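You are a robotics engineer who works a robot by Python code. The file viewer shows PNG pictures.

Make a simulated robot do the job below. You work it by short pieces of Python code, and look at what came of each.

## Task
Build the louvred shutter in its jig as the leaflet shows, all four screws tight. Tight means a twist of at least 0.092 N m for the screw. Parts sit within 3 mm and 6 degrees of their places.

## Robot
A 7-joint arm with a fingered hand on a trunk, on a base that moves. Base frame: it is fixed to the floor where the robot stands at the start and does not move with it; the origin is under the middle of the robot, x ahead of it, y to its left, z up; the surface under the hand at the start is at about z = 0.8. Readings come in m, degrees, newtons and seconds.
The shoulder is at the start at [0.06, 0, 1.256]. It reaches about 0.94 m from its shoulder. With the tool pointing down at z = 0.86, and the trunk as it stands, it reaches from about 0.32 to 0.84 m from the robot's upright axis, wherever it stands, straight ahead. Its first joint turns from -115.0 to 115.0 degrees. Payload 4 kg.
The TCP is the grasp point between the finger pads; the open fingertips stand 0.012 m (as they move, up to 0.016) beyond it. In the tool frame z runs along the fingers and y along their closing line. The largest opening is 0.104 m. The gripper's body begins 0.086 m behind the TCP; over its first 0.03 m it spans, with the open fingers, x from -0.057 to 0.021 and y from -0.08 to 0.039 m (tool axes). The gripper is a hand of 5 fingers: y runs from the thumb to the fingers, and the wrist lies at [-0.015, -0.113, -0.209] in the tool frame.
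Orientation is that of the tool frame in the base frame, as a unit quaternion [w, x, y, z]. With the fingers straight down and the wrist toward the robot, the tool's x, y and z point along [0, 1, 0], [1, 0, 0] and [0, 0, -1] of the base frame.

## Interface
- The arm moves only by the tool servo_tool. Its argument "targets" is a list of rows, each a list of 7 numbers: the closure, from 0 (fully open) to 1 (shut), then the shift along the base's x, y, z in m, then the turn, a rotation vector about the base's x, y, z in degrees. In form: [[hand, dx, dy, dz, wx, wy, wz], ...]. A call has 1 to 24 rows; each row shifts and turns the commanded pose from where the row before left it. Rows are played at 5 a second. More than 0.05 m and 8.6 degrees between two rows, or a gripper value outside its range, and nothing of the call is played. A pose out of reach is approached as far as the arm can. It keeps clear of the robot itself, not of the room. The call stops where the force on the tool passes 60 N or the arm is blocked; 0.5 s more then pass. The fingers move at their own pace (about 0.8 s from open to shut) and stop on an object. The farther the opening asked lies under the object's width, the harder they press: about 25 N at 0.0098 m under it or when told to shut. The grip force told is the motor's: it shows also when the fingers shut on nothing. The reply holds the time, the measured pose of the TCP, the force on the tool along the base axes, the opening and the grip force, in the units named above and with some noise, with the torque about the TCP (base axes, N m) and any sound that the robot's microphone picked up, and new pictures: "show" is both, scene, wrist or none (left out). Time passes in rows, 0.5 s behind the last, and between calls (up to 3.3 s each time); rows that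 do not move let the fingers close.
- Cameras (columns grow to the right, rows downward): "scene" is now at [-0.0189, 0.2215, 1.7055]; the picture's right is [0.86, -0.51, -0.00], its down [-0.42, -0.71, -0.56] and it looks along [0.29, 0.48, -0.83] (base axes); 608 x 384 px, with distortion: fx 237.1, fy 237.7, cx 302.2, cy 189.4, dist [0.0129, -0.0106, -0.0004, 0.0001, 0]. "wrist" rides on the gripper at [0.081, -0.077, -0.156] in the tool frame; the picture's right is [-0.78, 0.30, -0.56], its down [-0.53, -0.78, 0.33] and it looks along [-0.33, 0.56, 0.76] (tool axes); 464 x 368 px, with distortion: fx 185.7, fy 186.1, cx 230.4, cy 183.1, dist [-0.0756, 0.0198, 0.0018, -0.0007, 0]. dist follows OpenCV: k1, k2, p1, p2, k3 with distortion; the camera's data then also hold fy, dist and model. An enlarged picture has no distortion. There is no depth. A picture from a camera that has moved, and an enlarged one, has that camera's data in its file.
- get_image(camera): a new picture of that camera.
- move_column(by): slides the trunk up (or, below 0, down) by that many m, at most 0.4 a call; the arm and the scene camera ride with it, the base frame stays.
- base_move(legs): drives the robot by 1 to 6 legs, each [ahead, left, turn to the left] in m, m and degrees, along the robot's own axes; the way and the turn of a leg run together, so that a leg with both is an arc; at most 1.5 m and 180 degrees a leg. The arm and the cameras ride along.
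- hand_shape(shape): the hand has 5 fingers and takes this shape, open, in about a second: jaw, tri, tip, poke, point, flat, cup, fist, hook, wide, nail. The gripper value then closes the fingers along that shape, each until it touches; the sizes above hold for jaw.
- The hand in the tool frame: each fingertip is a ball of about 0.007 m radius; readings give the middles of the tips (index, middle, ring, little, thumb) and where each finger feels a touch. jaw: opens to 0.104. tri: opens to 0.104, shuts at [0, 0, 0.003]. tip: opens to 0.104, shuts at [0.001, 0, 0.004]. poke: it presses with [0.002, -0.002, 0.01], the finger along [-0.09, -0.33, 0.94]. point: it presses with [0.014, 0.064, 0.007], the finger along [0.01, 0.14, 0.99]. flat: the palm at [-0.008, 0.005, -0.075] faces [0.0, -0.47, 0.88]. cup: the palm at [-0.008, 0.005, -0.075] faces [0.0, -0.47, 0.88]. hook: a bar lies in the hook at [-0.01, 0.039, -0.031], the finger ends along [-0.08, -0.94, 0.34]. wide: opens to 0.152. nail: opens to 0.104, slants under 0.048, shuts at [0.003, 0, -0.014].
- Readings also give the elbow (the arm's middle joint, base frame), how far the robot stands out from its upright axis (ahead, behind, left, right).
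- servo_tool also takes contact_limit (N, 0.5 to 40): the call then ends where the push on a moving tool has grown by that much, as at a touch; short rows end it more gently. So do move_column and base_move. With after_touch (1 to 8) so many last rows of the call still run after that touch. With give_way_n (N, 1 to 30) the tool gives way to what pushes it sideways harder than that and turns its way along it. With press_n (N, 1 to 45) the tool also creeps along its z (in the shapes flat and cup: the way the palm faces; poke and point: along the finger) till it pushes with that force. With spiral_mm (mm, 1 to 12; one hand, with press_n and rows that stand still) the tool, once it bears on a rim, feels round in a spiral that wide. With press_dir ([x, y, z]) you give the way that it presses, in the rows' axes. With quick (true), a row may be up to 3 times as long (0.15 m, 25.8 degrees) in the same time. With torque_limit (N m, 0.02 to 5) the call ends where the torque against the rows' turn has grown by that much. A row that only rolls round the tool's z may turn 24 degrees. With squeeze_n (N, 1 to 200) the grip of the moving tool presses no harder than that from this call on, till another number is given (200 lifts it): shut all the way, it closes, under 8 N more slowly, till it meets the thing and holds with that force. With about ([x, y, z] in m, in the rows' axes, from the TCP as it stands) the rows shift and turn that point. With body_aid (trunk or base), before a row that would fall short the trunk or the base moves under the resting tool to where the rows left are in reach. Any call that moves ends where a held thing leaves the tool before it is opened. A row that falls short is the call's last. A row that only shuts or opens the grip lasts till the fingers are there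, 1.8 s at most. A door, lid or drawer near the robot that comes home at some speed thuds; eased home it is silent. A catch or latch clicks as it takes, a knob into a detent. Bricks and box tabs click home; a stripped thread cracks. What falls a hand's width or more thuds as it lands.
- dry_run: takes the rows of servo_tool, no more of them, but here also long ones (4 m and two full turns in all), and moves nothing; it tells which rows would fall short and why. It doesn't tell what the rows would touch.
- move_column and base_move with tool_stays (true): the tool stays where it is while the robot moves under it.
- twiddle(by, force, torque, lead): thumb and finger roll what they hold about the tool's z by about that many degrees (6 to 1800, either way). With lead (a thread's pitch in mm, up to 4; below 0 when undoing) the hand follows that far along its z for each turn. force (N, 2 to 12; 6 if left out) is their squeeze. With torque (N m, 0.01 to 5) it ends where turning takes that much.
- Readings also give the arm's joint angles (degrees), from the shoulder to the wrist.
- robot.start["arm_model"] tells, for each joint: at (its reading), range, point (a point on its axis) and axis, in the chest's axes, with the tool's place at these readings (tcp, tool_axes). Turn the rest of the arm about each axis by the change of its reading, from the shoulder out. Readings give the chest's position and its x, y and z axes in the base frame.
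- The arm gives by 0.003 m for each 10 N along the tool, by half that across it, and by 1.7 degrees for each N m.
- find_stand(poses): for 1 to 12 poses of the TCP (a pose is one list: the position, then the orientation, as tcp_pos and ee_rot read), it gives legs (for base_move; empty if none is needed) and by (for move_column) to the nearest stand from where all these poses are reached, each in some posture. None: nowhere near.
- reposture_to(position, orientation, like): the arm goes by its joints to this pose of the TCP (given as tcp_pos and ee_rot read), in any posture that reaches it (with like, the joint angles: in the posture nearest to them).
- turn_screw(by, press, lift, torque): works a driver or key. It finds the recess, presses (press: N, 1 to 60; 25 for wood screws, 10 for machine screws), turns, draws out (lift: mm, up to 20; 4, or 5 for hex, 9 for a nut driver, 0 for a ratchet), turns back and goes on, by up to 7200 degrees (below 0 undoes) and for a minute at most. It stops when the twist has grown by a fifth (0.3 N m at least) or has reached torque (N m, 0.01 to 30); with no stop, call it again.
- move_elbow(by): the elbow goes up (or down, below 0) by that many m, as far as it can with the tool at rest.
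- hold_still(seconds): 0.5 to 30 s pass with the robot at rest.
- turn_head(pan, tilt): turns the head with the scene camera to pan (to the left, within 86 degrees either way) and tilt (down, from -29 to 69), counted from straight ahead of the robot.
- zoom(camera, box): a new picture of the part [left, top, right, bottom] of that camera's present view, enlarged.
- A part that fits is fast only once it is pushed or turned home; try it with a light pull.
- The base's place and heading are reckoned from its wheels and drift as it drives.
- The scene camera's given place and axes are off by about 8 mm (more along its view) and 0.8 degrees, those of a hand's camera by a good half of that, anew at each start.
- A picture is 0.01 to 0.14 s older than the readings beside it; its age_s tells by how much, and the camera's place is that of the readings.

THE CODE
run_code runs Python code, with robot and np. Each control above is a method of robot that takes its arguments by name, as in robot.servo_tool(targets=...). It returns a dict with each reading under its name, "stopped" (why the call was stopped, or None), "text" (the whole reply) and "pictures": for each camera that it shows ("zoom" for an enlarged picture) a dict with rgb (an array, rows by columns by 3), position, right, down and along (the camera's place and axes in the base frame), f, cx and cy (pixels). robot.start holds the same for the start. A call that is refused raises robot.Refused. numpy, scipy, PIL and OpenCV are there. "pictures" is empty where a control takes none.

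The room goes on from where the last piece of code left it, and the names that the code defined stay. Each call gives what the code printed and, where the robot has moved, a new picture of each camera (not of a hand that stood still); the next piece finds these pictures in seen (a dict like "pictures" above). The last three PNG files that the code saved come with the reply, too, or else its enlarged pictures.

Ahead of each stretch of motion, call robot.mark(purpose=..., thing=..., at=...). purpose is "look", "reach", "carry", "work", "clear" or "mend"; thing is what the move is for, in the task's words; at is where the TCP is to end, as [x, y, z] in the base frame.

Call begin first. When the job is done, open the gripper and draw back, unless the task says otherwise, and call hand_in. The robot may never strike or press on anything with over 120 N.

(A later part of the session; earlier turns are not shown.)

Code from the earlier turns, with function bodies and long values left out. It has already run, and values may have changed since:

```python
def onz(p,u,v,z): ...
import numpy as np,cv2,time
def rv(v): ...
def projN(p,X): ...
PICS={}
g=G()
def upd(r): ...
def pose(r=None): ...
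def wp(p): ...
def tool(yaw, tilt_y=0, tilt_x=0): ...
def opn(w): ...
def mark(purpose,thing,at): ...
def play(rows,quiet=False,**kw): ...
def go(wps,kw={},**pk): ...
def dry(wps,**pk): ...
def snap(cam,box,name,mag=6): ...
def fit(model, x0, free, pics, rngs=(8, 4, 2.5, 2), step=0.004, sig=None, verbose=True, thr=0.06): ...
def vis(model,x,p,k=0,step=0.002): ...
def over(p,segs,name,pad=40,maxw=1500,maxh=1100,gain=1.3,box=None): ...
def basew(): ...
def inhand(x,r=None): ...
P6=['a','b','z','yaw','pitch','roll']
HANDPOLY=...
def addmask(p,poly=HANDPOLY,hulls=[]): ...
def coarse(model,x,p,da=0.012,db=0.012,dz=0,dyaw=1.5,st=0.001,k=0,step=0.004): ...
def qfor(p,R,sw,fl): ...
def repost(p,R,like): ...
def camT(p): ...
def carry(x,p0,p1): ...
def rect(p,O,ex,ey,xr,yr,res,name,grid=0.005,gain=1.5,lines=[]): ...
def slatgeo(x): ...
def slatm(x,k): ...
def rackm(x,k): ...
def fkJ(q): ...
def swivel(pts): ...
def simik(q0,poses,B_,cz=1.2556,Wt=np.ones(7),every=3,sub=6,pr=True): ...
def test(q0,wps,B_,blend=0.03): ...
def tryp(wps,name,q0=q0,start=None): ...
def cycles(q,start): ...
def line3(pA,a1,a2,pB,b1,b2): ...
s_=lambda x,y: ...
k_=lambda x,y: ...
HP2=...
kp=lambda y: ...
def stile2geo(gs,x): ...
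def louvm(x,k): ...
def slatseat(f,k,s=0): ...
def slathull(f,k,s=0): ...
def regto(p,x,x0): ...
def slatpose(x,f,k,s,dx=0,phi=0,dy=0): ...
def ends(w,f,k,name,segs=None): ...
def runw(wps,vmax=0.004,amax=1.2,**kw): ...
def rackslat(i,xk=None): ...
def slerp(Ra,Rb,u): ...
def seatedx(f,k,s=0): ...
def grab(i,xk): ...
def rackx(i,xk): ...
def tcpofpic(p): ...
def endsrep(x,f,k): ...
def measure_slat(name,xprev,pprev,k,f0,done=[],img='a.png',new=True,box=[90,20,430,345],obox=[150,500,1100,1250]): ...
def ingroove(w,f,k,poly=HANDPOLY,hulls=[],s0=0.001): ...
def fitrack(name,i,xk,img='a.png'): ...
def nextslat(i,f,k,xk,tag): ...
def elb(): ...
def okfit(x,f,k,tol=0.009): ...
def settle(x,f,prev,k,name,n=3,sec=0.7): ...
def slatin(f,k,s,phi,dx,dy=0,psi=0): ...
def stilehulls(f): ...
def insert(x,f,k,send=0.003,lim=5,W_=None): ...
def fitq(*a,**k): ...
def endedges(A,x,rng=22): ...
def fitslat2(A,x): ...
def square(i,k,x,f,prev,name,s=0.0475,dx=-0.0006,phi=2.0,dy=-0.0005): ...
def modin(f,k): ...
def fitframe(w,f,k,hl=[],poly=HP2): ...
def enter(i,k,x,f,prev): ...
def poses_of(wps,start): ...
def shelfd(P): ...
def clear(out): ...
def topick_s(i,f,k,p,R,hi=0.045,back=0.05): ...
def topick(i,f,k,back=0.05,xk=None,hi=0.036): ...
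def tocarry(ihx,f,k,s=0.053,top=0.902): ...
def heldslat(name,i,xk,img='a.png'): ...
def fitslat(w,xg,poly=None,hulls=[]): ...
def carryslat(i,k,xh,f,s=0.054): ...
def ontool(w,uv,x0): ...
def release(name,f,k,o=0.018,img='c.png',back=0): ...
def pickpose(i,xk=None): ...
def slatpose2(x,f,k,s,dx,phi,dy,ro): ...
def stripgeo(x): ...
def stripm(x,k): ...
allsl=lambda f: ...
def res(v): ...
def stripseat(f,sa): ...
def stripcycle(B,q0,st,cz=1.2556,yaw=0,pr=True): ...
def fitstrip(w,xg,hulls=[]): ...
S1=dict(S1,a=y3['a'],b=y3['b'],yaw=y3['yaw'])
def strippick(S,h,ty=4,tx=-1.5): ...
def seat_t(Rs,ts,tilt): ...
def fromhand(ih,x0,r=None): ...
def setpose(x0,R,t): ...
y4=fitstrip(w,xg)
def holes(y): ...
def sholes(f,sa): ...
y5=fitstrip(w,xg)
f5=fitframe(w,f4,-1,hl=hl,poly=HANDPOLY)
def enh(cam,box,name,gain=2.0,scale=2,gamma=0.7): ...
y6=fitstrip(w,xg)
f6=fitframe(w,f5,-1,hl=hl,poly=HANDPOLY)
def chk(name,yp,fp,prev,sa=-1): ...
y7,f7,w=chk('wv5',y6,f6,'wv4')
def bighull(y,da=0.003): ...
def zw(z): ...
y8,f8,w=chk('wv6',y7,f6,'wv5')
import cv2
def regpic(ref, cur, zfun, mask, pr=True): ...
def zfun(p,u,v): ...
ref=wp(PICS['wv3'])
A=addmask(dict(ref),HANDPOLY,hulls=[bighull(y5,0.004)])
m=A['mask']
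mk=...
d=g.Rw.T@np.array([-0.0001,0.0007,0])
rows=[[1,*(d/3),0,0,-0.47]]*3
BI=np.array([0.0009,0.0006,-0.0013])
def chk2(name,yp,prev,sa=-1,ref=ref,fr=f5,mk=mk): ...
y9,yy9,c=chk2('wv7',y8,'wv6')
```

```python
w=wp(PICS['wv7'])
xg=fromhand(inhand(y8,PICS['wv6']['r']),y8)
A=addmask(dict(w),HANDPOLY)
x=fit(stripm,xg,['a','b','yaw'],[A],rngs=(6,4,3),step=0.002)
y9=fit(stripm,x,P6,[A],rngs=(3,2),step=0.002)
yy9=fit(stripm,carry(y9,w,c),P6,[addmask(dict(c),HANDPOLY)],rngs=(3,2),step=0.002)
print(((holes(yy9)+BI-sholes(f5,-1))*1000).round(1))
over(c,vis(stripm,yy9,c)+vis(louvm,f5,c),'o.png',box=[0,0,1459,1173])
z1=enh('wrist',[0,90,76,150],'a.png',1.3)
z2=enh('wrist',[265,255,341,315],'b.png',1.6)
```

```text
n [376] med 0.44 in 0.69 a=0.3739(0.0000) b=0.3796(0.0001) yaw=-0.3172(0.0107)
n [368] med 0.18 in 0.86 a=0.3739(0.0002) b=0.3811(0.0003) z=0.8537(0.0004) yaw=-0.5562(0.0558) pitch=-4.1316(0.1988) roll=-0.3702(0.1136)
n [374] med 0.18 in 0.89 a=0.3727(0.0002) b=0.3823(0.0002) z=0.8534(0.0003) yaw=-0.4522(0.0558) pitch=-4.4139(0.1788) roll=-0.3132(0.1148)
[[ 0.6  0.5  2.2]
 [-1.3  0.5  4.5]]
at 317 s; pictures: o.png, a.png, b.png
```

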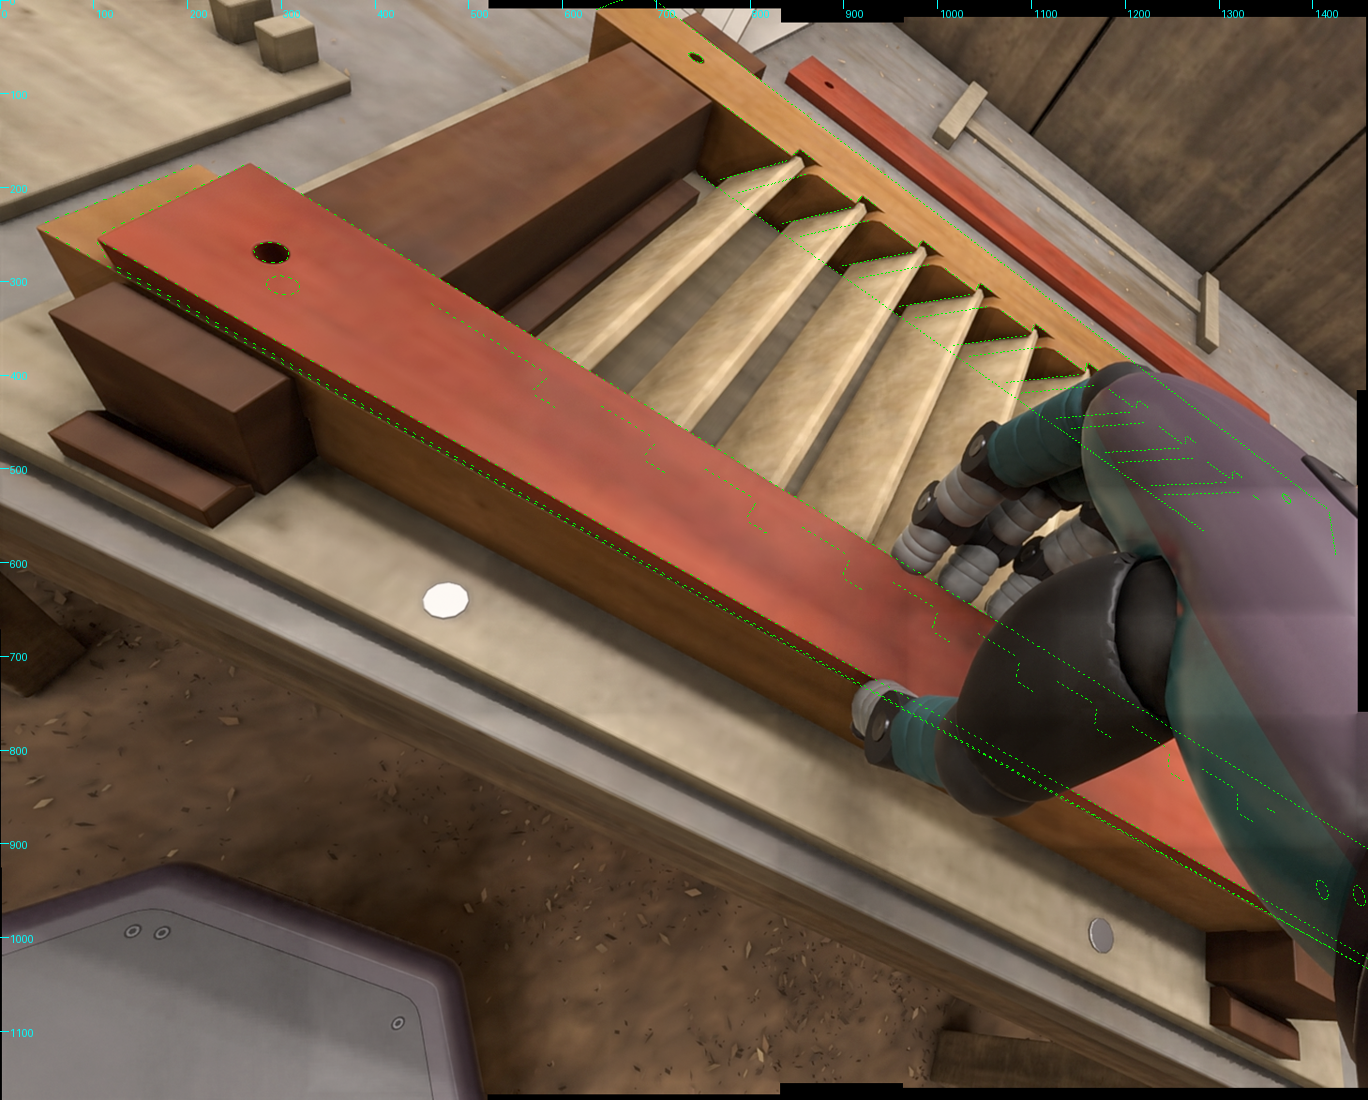

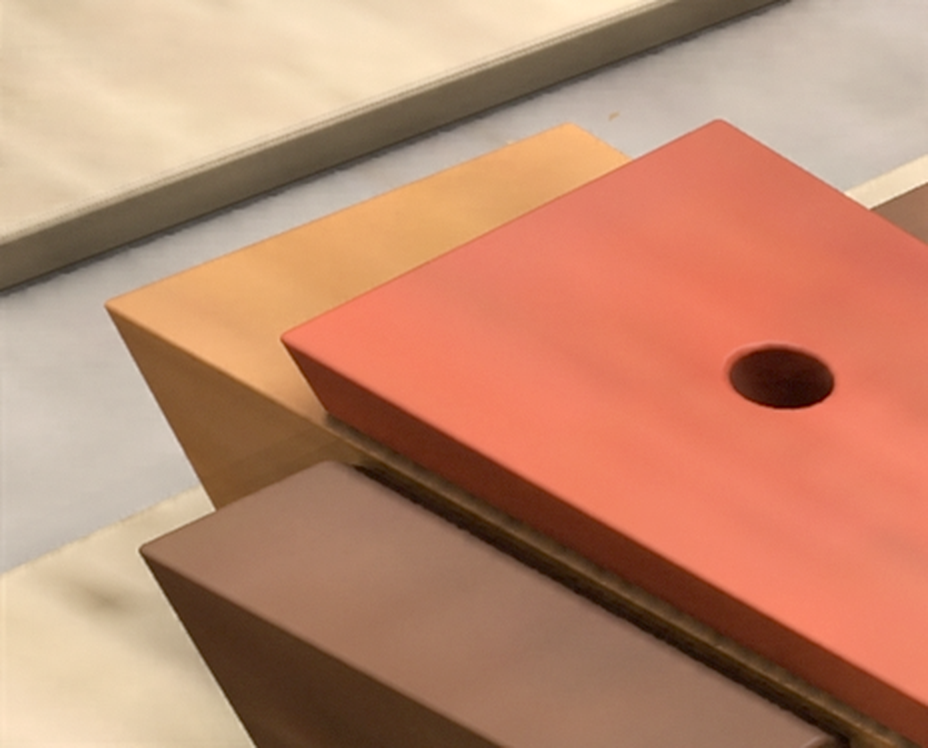

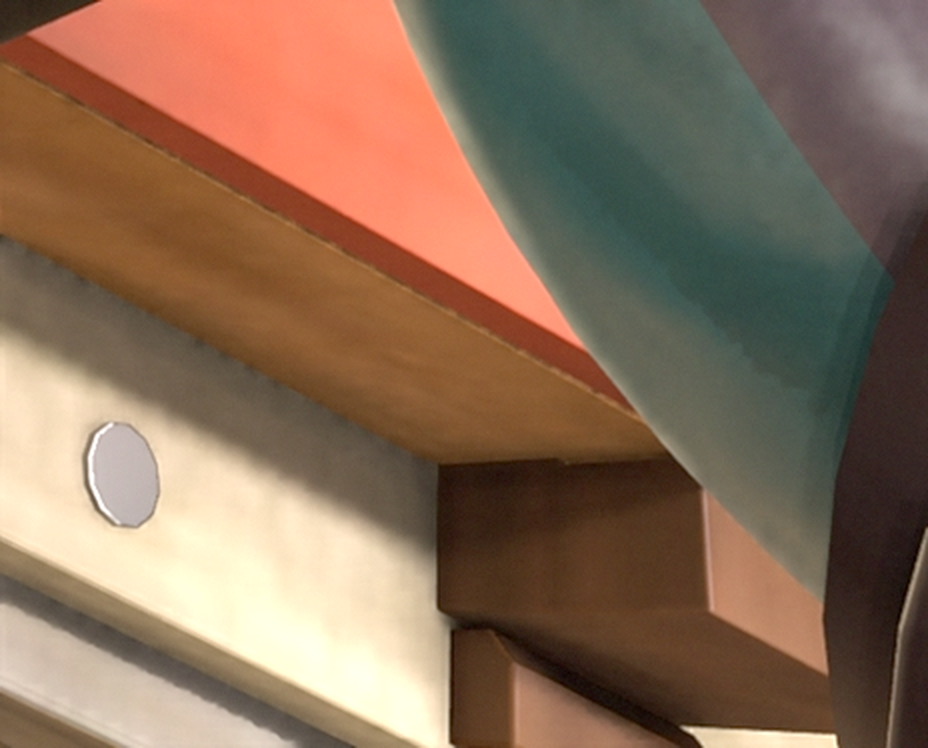

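```python
ds=[np.array([0.0,-0.0002,-0.001]),np.array([0.0003,-0.0002,-0.0006]),np.array([0.0002,0,-0.0005])]
r=play([[1,*(g.Rw.T@d),0,0,0] for d in ds])
def chk3(name,yp,prev,sa=-1,held=True):
    snap('wrist',[0,60,340,330],name,4);w=wp(PICS[name])
    xg=fromhand(inhand(yp,PICS[prev]['r']),yp) if held else yp
    A=addmask(dict(w),HANDPOLY)
    x=fitq(stripm,xg,['a','b','yaw'],[A],rngs=(6,4,3),step=0.002)[0]
    y=fit(stripm,x,P6,[A],rngs=(3,2),step=0.002)
    c=regpic(ref,w,zfun,mk)
    yy=fitq(stripm,carry(y,w,c),P6,[addmask(dict(c),HANDPOLY)],rngs=(3,2),step=0.002)[0]
    print(((holes(yy)+BI-sholes(f5,sa))*1000).round(1));return y,yy,c
y10,yy10,c=chk3('wv8',y9,'wv7')
z1=enh('wrist',[0,90,76,150],'a.png',1.3)
z2=enh('wrist',[265,255,341,315],'b.png',1.6)
```

```text
t 317.2 p [0.3729 0.3822 0.8589] y [0.991 0.04  0.126] z [ 0.121  0.113 -0.986] F [-0.3  1.   1.1] M [-0.01 -0.02  0.02] open 0.0301 grip 9.5 q [64.9, 68.4, 9.7, 124.5, -53.3, -42.7, -13.6] | stop: None | touch: [[0.0068, 0.0164, 0.0036], [-0.0098, 0.0159, 0.0029], [-0.0272, 0.0157, -0.0014], -, [0.0, -0.0196, 0.0027]] ; joints allow a turn about the tool's z of: [360.0, -290.0]
n [377] med 0.17 in 0.84 a=0.3742(0.0002) b=0.3797(0.0003) z=0.8522(0.0003) yaw=-0.4336(0.0498) pitch=-4.3416(0.1848) roll=0.0187(0.1049)
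reg n 89 med 0.23 in 0.84 [-1.15  1.54 -0.43  0.09 -0.02  0.14]
[[ 0.6 -0.1  1.8]
 [-0.3 -0.1  1.4]]
at 317 s; pictures: scene, wrist, a.png, b.png
```

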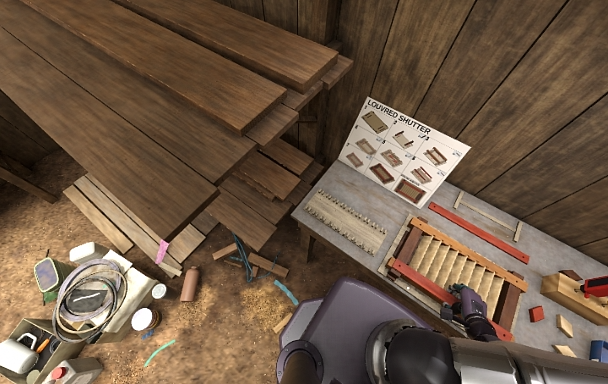

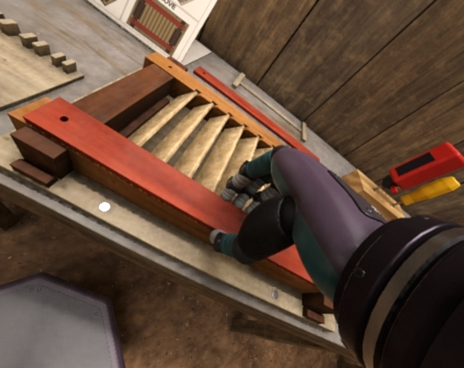

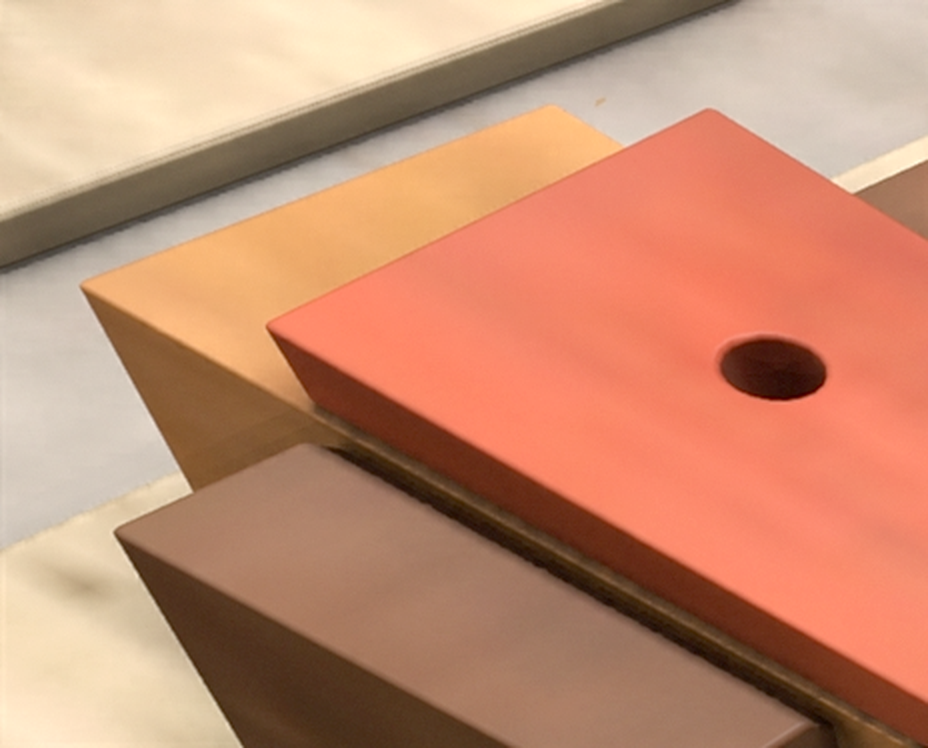

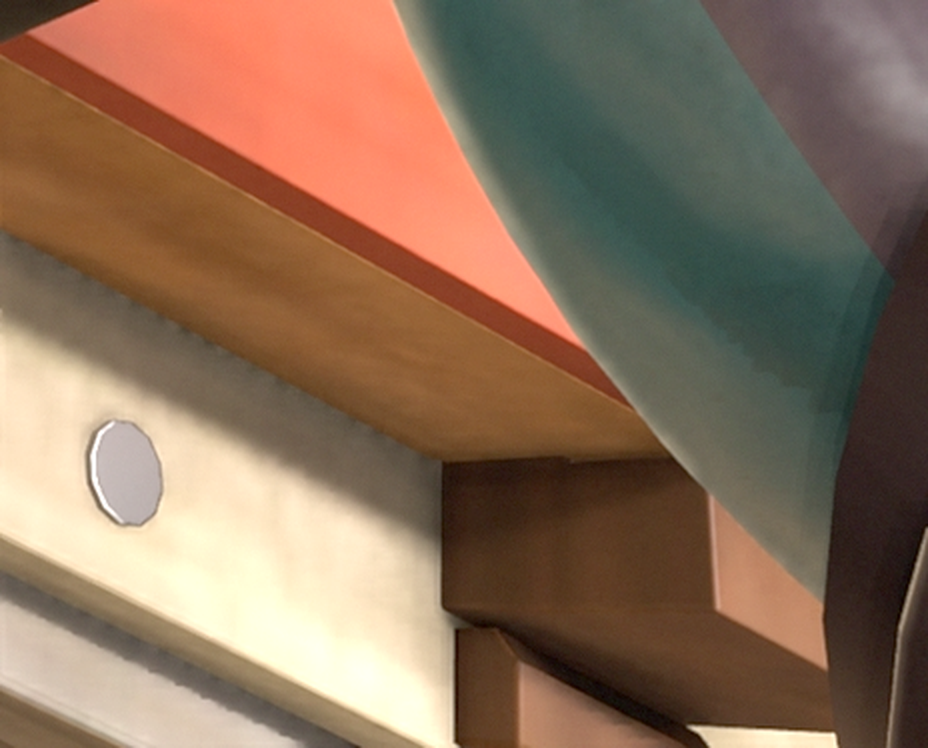

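```python
mark('clear','cover strip',pose()[0]+[0,0,0.05])
g.grip=opn(0.048);print(g.grip)
r=play([[opn(0.036),0,0,0,0,0,0],[g.grip,0,0,0,0,0,0]])
yg=dict(y10);yg['pitch']=0;yg['z']-=0.0013
y11,yy11,c=chk3('wv9',yg,None,held=False)
z1=enh('wrist',[0,90,76,150],'a.png',1.3)
z2=enh('wrist',[265,255,341,315],'b.png',1.6)
```

```text
0.5384615384615384
t 318.6 p [0.3748 0.3827 0.8585] y [0.991 0.04  0.126] z [ 0.121  0.113 -0.986] F [ 0.3  0.3 -0.7] M [0.   0.01 0.  ] open 0.047 grip 0.0 q [64.8, 68.5, 9.7, 124.5, -53.1, -42.8, -13.7] | stop: None | mean force: [-0.05, -0.1, 0.14] ; joints allow a turn about the tool's z of: [360.0, -290.0]
n [376] med 0.12 in 0.9 a=0.3727(0.0002) b=0.3796(0.0002) z=0.8520(0.0003) yaw=-0.4261(0.0523) pitch=0.8205(0.1556) roll=-0.0747(0.0916)
reg n 89 med 0.24 in 0.89 [-0.27  1.12 -0.91  0.14 -0.04  0.05]
[[ 0.3 -0.6  0.9]
 [-1.  -0.6  0.8]]
at 319 s; pictures: scene, wrist, a.png, b.png
```

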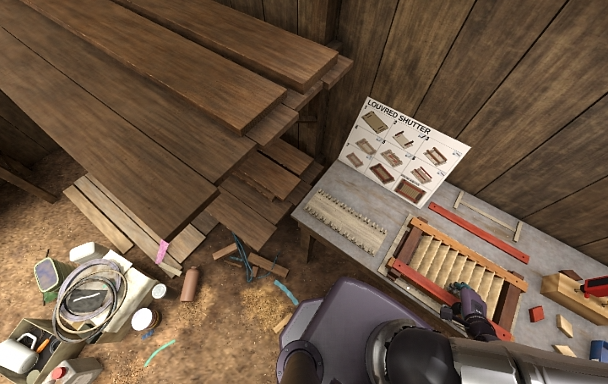

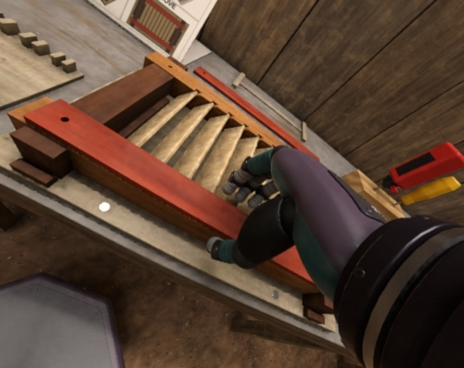

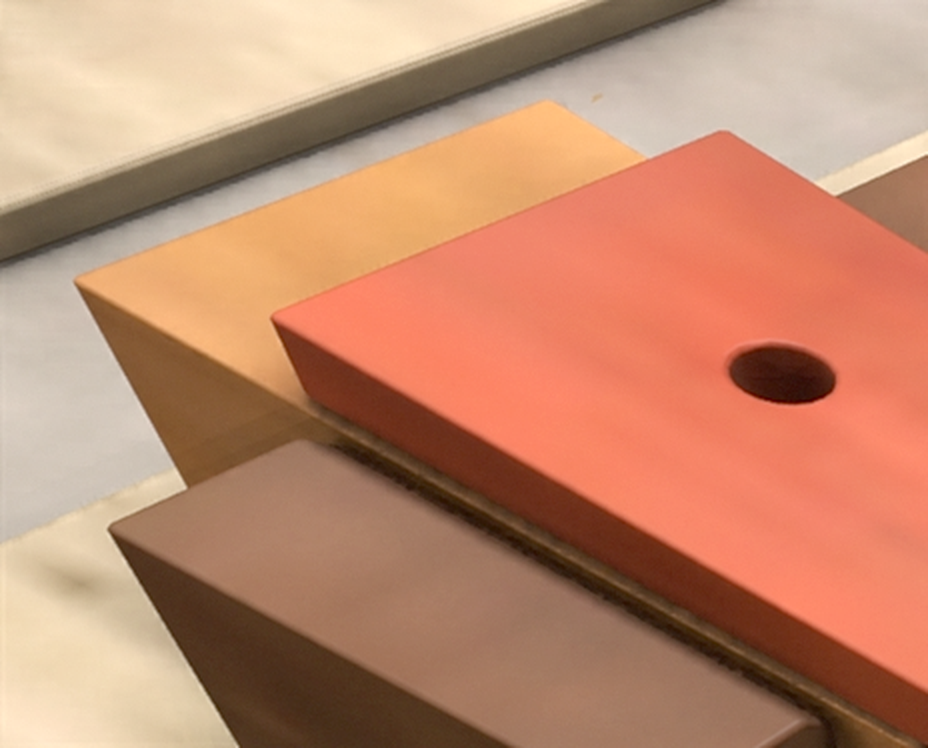

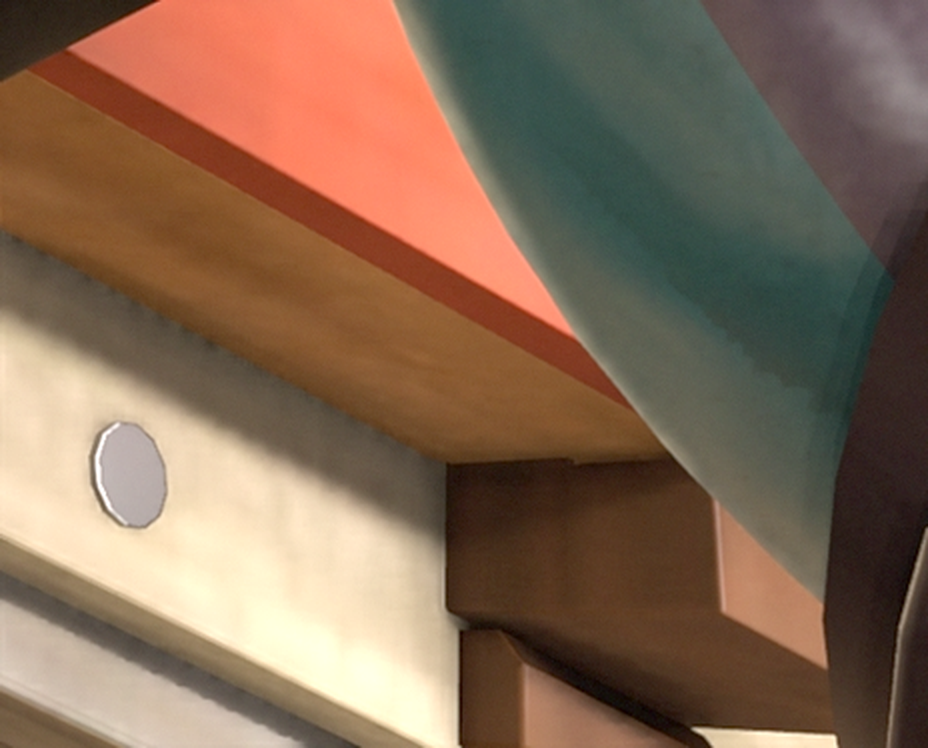

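```python
p0,R0=pose()
RN=tool(S1['yaw'],0,0)
pH=np.array([S1['a']-0.003,S1['b']-0.002,0.85])
wps=[(p0+[-0.002,-0.002,0.018],R0),(p0+[0.03,-0.004,0.045],slerp(R0,RN,0.1)),(np.array([0.62,0.355,0.90]),slerp(R0,RN,0.8)),(pH,RN)]
dry(wps+[(pH-[0,0,0.05],RN)])
q0=np.array(g.last['joint angles'])
_=simik(q0,poses_of(wps+[(pH-[0,0,0.05],RN)],(p0,R0)),basew(),every=4)
```

```text
12 every row is in reach
fingertips at the last pose, as now bent (base frame): [[0.516, 0.63, 0.796], [0.523, 0.615, 0.796], [0.53, 0.599, 0.8], [0.539, 0.587, 0.812], [0.461, 0.599, 0.797]]
0 [ 65.  65.  11. 126. -54. -41. -12.] sw 12 err 0.0
4 [ 50.  60.  18. 111. -41. -22.  -2.] sw 17 err 0.1
8 [ 38.  73.  22.  77. -38.  -1.   2.] sw 23 err 0.1
11 [ 36.  86.  24.  62. -40.   2.  -0.] sw 26 err 0.0
at 319 s; pictures: scene, wrist
```

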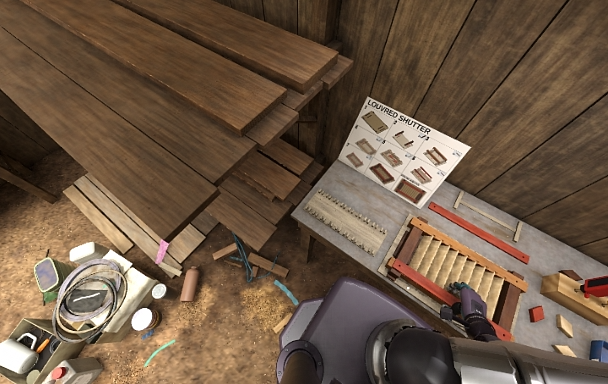

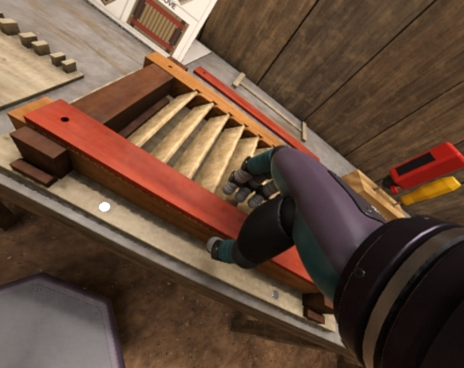

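```python
mark('reach','cover strip',pH-[0,0,0.045])
r=go(wps,vmax=0.04,blend=0.012)
r=robot.hand_shape(shape='nail');upd(r);g.grip=0
print(r['text'])
snap('wrist',[0,60,340,330],'wx1',4);w=wp(PICS['wx1'])
A=addmask(dict(w),HP2)
x=coarse(stripm,S1,A,0.005,0.005,dz=0.003,dyaw=1.0)
S1b=fit(stripm,x,['a','b','z','yaw'],[A],rngs=(4,3,2),step=0.002)
over(w,vis(stripm,S1b,A),'o.png',box=[0,0,1459,1173])
```

```text
t 321.5 p [0.7004 0.3495 0.8502] y [ 1.    -0.013 -0.001] z [-0.001 -0.003 -1.   ] F [-0.1  0.2 -1.2] M [ 0.   -0.02  0.04] open 0.0471 grip 0.0 q [36.3, 77.9, 22.9, 70.0, -38.1, 2.2, 0.9] | stop: None | joints allow a turn about the tool's z of: [120.0, -70.0]
time: 322.4
tcp_pos: [0.4895, 0.6111, 0.8501]
ee_rot: [0.002, 0.544, 0.839, -0.001]
ft_force: [0.7, 0.1, 0.0]
torque: [-0.01, 0.0, 0.01]
opening: 0.099
grasp_force: 0.1
shape: nail
fingertips: [[0.001, 0.0581, 0.0024], [-0.0092, -0.0027, -0.0449], [-0.0257, -0.0073, -0.0529], [-0.0366, -0.0093, -0.0582], [-0.0005, -0.0594, 0.0018]]
joint angles: [36.2, 77.9, 22.7, 70.0, -38.0, 1.9, 1.0]
elbow: [0.1869, 0.4591, 1.3311]
trunk travel left (down, up): [-0.838, 0.152]
robot x, y, heading: [-0.2063, 0.5029, 25.0]
stands out: [0.741, 0.276, 0.277, 0.276]
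chest position: [-0.2, 0.5029, 1.2582]
chest axes: [[0.9069, 0.4213, -0.002], [-0.4213, 0.9069, 0.0004], [0.0019, 0.0005, 1.0]]
head pan, tilt: [35.0, 60.1]
n [537] med 0.12 in 0.98 a=0.7057(0.0000) b=0.3515(0.0001) z=0.8028(0.0001) yaw=-0.7553(0.0056)
at 322 s; pictures: scene, wrist, o.png
```

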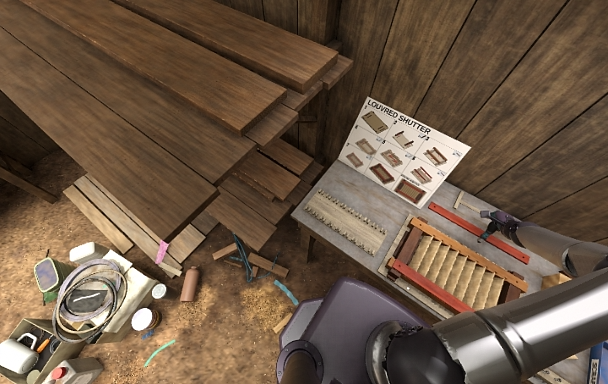

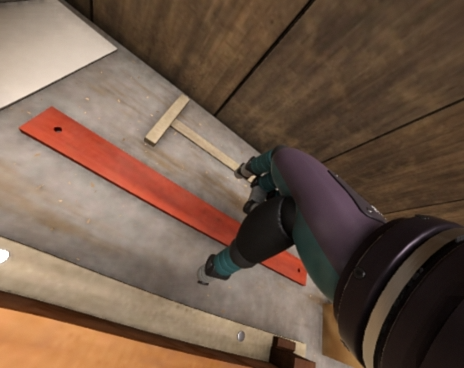

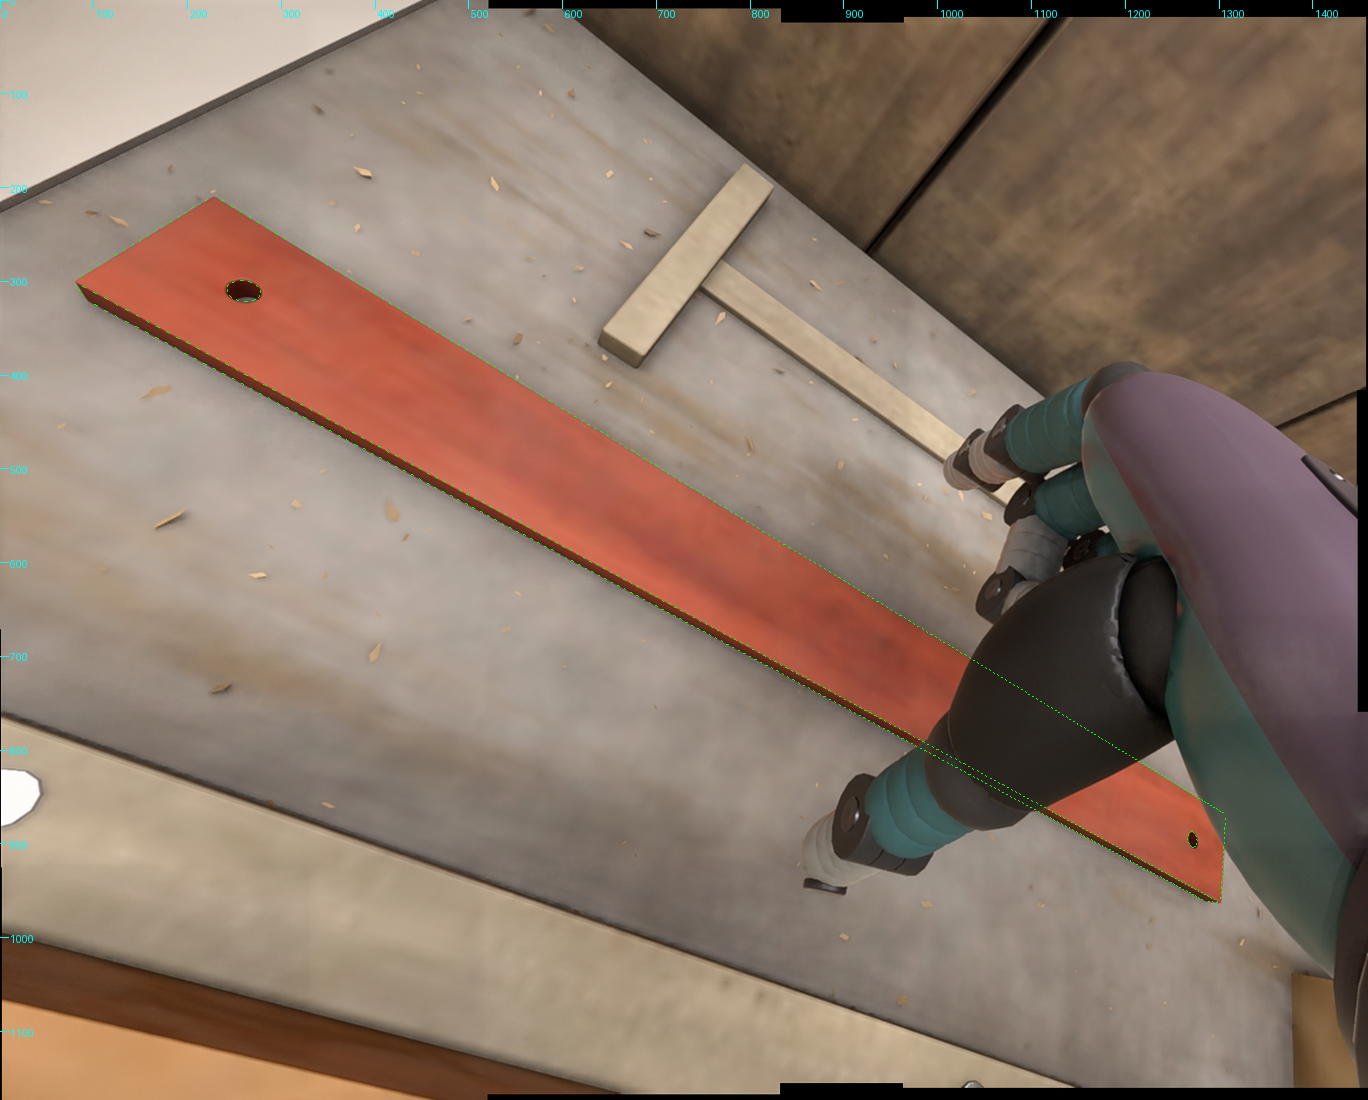

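```python
g.grip=opn(0.045)
pH2=np.array([S1b['a'],S1b['b']-0.001,0.822])
r=go([(pH2,RN,g.grip)],vmax=0.008)
print(r['fingertips'],r['opening'])
snap('wrist',[0,60,340,330],'wx2',4);w=wp(PICS['wx2'])
A=addmask(dict(w),HP2)
x=coarse(stripm,S1b,A,0.004,0.004,dz=0.003,dyaw=0.5)
S1c=fit(stripm,x,['a','b','z','yaw'],[A],rngs=(4,3,2),step=0.002)
p_,R_=pose()
for t_ in (r['fingertips'][0],r['fingertips'][4]): print(p_+R_@np.array(t_))
z1=enh('wrist',[180,150,300,270],'a.png',1.3)
```

```text
t 324.1 p [0.7088 0.3511 0.8221] y [ 1.    -0.013  0.001] z [ 0.001 -0.002 -1.   ] F [0.6 0.8 0.4] M [0.   0.01 0.01] open 0.045 grip 0.0 q [35.3, 82.6, 23.0, 65.3, -38.3, 2.0, 0.2] | stop: None | joints allow a turn about the tool's z of: [110.0, -60.0]
[[0.0012, 0.0286, -0.0142], [-0.009, -0.0048, -0.0466], [-0.0256, -0.0064, -0.0554], [-0.0366, -0.0089, -0.0614], [0.0009, -0.0298, -0.0146]] 0.045
n [461] med 0.08 in 0.97 a=0.7053(0.0000) b=0.3514(0.0001) z=0.8022(0.0001) yaw=-0.7771(0.0053)
[0.7374 0.3519 0.8363]
[0.679  0.3524 0.8367]
at 324 s; pictures: scene, wrist, a.png
```

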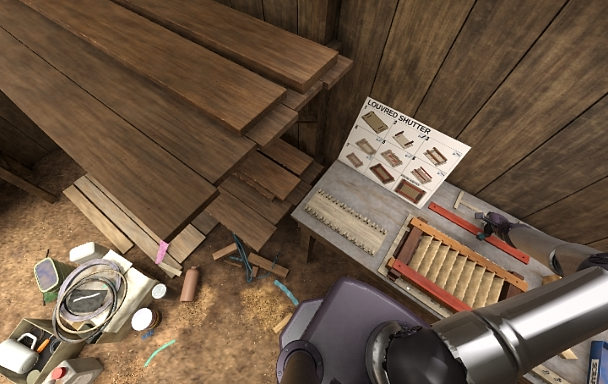

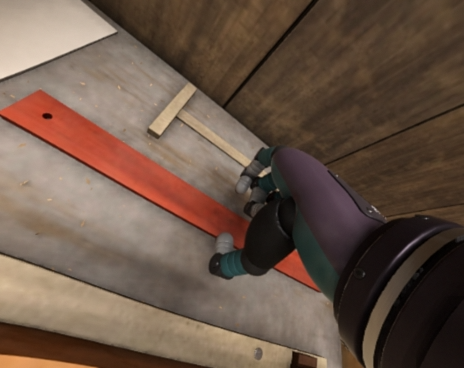

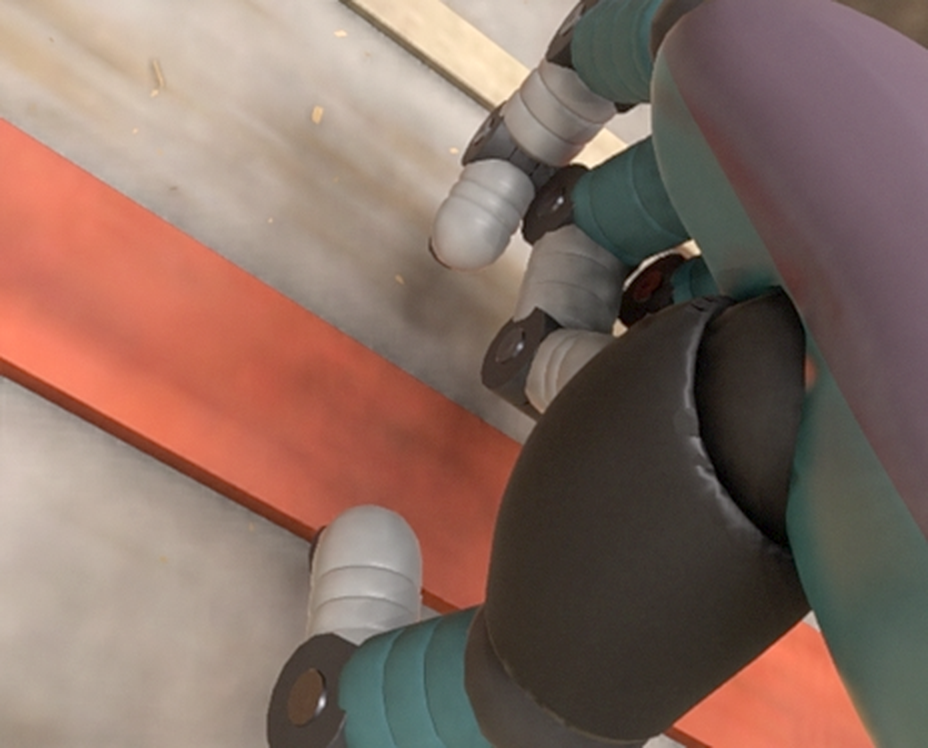

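```python
def camoff():
    out=[]
    for k,P in PICS.items():
        if P.get('cam')=='wrist' and 'r' in P and 'tcp_pos' in P['r']:
            try:
                W=wp(P);p_,R_=pose(P['r']);out.append(R_.T@(np.array(W['position'])-p_))
            except Exception as e: pass
    return np.array(out)
co=camoff();print(len(co),co.mean(0),co.std(0),np.median(co,0))
CO=np.median(co,0)
def tcp_of(W):
    R_=pose(W['r'])[1] if 'r' in W else pose()[1]
    return np.array(W['position'])-R_@CO
print(tcp_of(wp(PICS['wx2'])),tcp_of(wp(PICS['wx1'])))
print(np.mean([pose(robot.get_image(camera='wrist'))[0] for i in range(1)],0)) if False else None
rr=robot.get_image(camera='wrist');print(rr.keys())
```

```text
123 [ 0.0794 -0.0805 -0.162 ] [0.0009 0.001  0.001 ] [ 0.0795 -0.0806 -0.162 ]
[0.7083 0.35   0.8212] [0.7018 0.3485 0.8506]
dict_keys(['stopped', 'text', 'taken', 'pictures'])
at 324 s; pictures: none, as the robot has not moved
```

```python
ds=[np.array([-0.0016,0,-0.006]),np.array([-0.001,0,-0.007]),np.array([0,0,-0.005]),np.array([0,0,-0.002])]
r=play([[g.grip,*(g.Rw.T@d),0,0,0] for d in ds])
r=play([[g.grip,0,0,0,0,0,0]]*5,press_n=3)
print(r['text'])
z1=enh('wrist',[180,150,300,270],'a.png',1.3)
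```

```text
t 325.2 p [0.7032 0.35   0.802 ] y [ 1.    -0.013  0.001] z [ 0.001 -0.002 -1.   ] F [ 0.1 -0.6 -0.2] M [ 0.01  0.   -0.01] open 0.0451 grip 0.0 q [35.2, 85.1, 22.6, 63.9, -38.5, 0.8, -0.2] | stop: None | joints allow a turn about the tool's z of: [110.0, -60.0]
t 326.5 p [0.7043 0.3507 0.7946] y [ 1.    -0.013  0.001] z [ 0.001 -0.002 -1.   ] F [ 0.8  0.2 -0.3] M [-0.03 -0.03  0.01] open 0.0451 grip 0.1 q [35.0, 86.0, 22.6, 63.1, -38.6, 0.6, -0.3] | stop: None | mean force: [0.06, -0.2, 0.14] ; joints allow a turn about the tool's z of: [110.0, -40.0]
time: 326.5
tcp_pos: [0.4922, 0.6138, 0.7946]
ee_rot: [0.001, 0.544, 0.839, 0.0]
ft_force: [0.6, 0.5, -0.3]
mean force: [0.06, -0.2, 0.14]
torque: [-0.02, -0.04, 0.01]
opening: 0.0451
grasp_force: 0.1
shape: nail
fingertips: [[0.0013, 0.0304, -0.014], [-0.009, -0.0048, -0.0466], [-0.0256, -0.0064, -0.0554], [-0.0366, -0.0089, -0.0614], [0.0009, -0.0298, -0.0146]]
joint angles: [35.0, 86.0, 22.6, 63.1, -38.6, 0.6, -0.3]
elbow: [0.1983, 0.4653, 1.2839]
joints allow a turn about the tool's z of: [110.0, -40.0]
trunk travel left (down, up): [-0.838, 0.152]
robot x, y, heading: [-0.2063, 0.5029, 25.0]
stands out: [0.745, 0.276, 0.277, 0.277]
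chest position: [-0.1999, 0.503, 1.2582]
chest axes: [[0.9069, 0.4213, -0.002], [-0.4213, 0.9069, 0.0004], [0.002, 0.0005, 1.0]]
head pan, tilt: [35.0, 60.1]
at 327 s; pictures: scene, wrist, a.png
```

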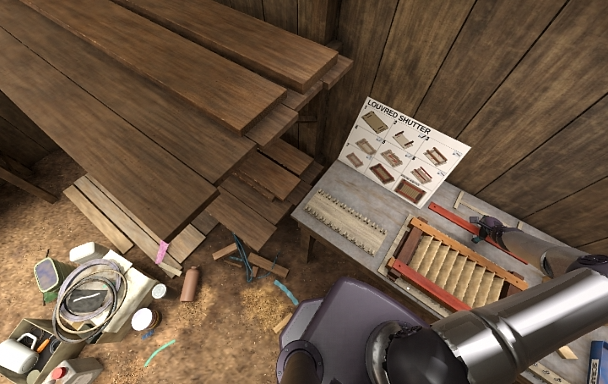

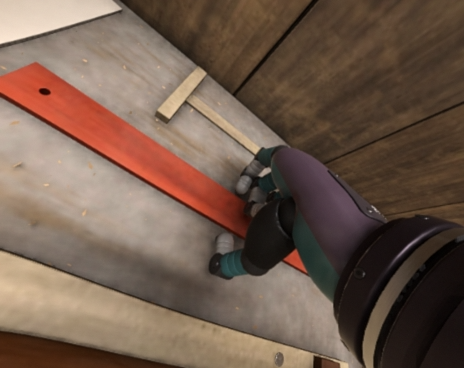

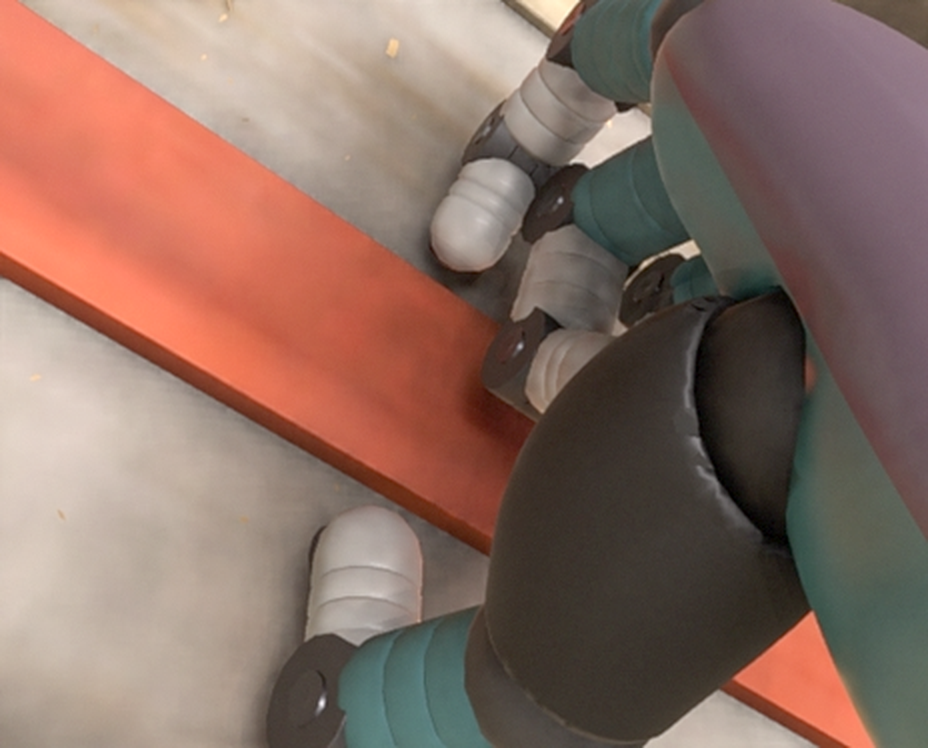

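```python
r=play([[g.grip,0,0,0,0,0,0]]*3,press_n=3)
print(r['fingertips'])
```

```text
t 327.4 p [0.7044 0.3505 0.7924] y [ 1.    -0.013  0.001] z [ 0.001 -0.002 -1.   ] F [0.3 0.1 3.2] M [0.   0.05 0.02] open 0.0451 grip 0.1 q [35.0, 86.4, 22.7, 62.7, -38.6, 0.6, -0.5] | stop: None | mean force: [0.04, 0.11, 0.67] ; touch: [[0.0054, 0.0259, -0.0058], -, -, -, [-0.0012, -0.0246, -0.0068]] ; joints allow a turn about the tool's z of: [110.0, -40.0]
[[0.0013, 0.0304, -0.014], [-0.009, -0.0048, -0.0466], [-0.0256, -0.0064, -0.0554], [-0.0366, -0.0089, -0.0614], [0.0009, -0.0298, -0.0146]]
at 327 s; pictures: scene, wrist
```

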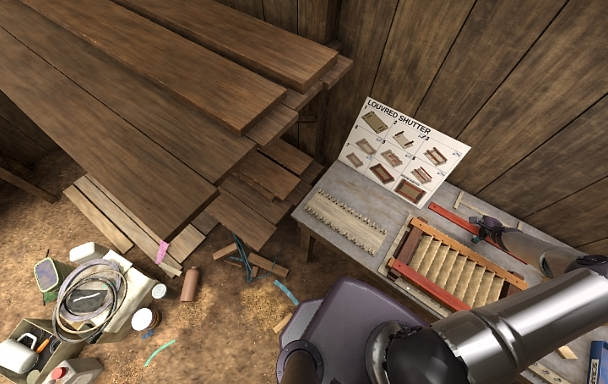

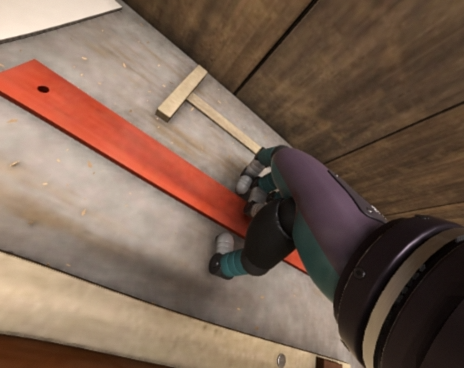

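```python
g.grip=1
r=play([[1,0,0,0,0,0,0]],press_n=3,squeeze_n=5)
print(r['fingertips'])
z1=enh('wrist',[180,150,300,270],'a.png',1.3)
snap('wrist',[0,60,340,330],'wx3',4);w=wp(PICS['wx3'])
x1=fitstrip(w,S1c)
```

```text
t 328.3 p [0.7049 0.3506 0.7924] y [ 1.    -0.014  0.001] z [ 0.001  0.006 -1.   ] F [1.7 1.4 2.3] M [-0.   -0.05  0.03] open 0.0323 grip 4.9 q [35.6, 86.8, 23.7, 62.2, -39.0, 1.2, -0.9] | stop: None | touch: [[0.0049, 0.0168, -0.0091], -, -, -, [0.0022, -0.0188, -0.0142]] ; joints allow a turn about the tool's z of: [110.0, -40.0]
[[0.0026, 0.0218, -0.0142], [-0.009, -0.0048, -0.0466], [-0.0256, -0.0064, -0.0554], [-0.0366, -0.0089, -0.0614], [0.0025, -0.0262, -0.0147]]
n [333] med 0.06 in 0.98 a=0.7043(0.0001) b=0.3525(0.0002) z=0.8037(0.0002) yaw=-0.7310(0.0408) pitch=0.2912(0.1317) roll=0.0407(0.0897)
at 328 s; pictures: scene, wrist, a.png
```

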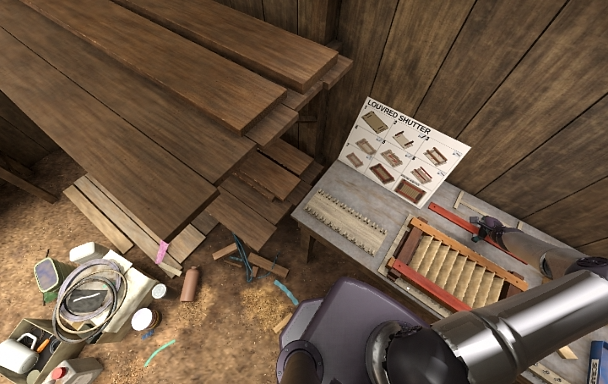

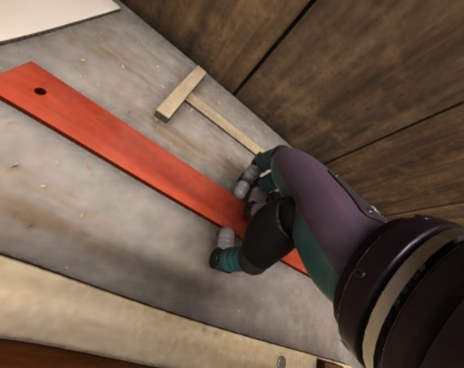

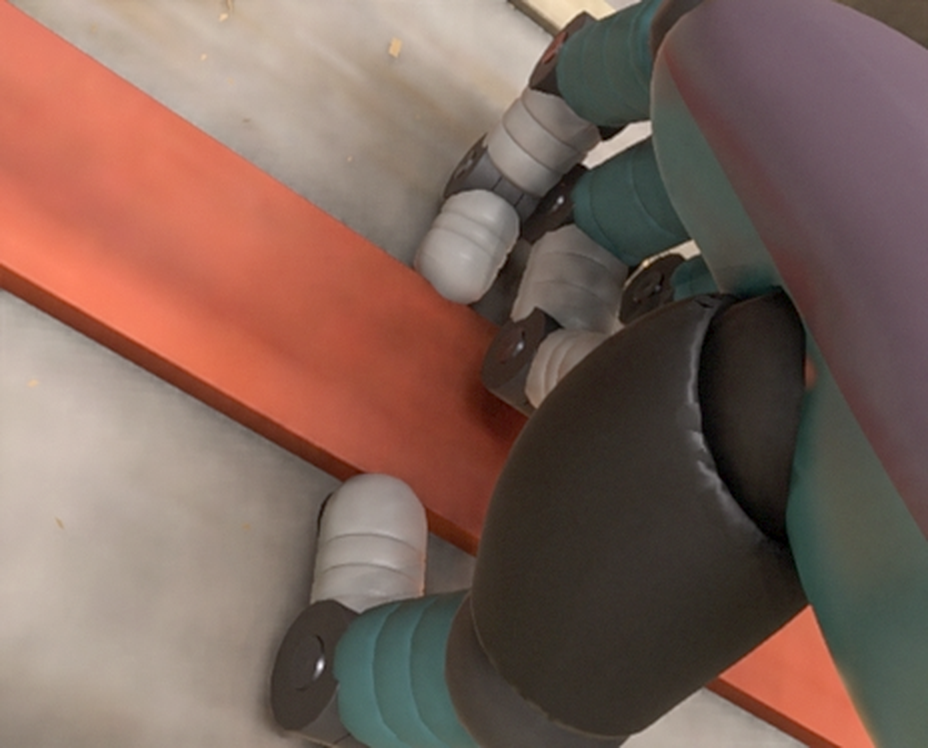

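```python
mark('carry','cover strip',[0.57,0.38,0.842])
r=play([[1,0,0,0.004,0,0,0],[1,0,0,0.005,0,0,0]])
print(r['fingertips'])
snap('wrist',[0,60,340,330],'wx4',4);w=wp(PICS['wx4'])
xg=fromhand(inhand(x1,PICS['wx3']['r']),x1)
x2=fitstrip(w,xg)
over(w,vis(stripm,x2,w),'o.png',box=[0,0,1459,1173])
```

```text
t 329.3 p [0.7044 0.3505 0.802 ] y [ 1.    -0.014  0.001] z [ 0.001  0.006 -1.   ] F [-0.2  1.3 -0.1] M [ 0.03 -0.01 -0.02] open 0.03 grip 4.9 q [35.8, 85.4, 23.4, 63.7, -38.7, 1.1, -0.7] | stop: None | touch: [[0.002, 0.0172, -0.0137], -, -, -, [0.0013, -0.0179, -0.0136]] ; joints allow a turn about the tool's z of: [110.0, -60.0]
[[0.0026, 0.0218, -0.0142], [-0.0089, -0.003, -0.056], [-0.025, -0.0054, -0.0626], [-0.0361, -0.0066, -0.0681], [0.0018, -0.0238, -0.0152]]
n [329] med 0.06 in 0.98 a=0.7020(0.0001) b=0.3518(0.0002) z=0.8124(0.0002) yaw=-0.4973(0.0435) pitch=1.4947(0.1339) roll=0.0194(0.0917)
at 329 s; pictures: scene, wrist, o.png
```

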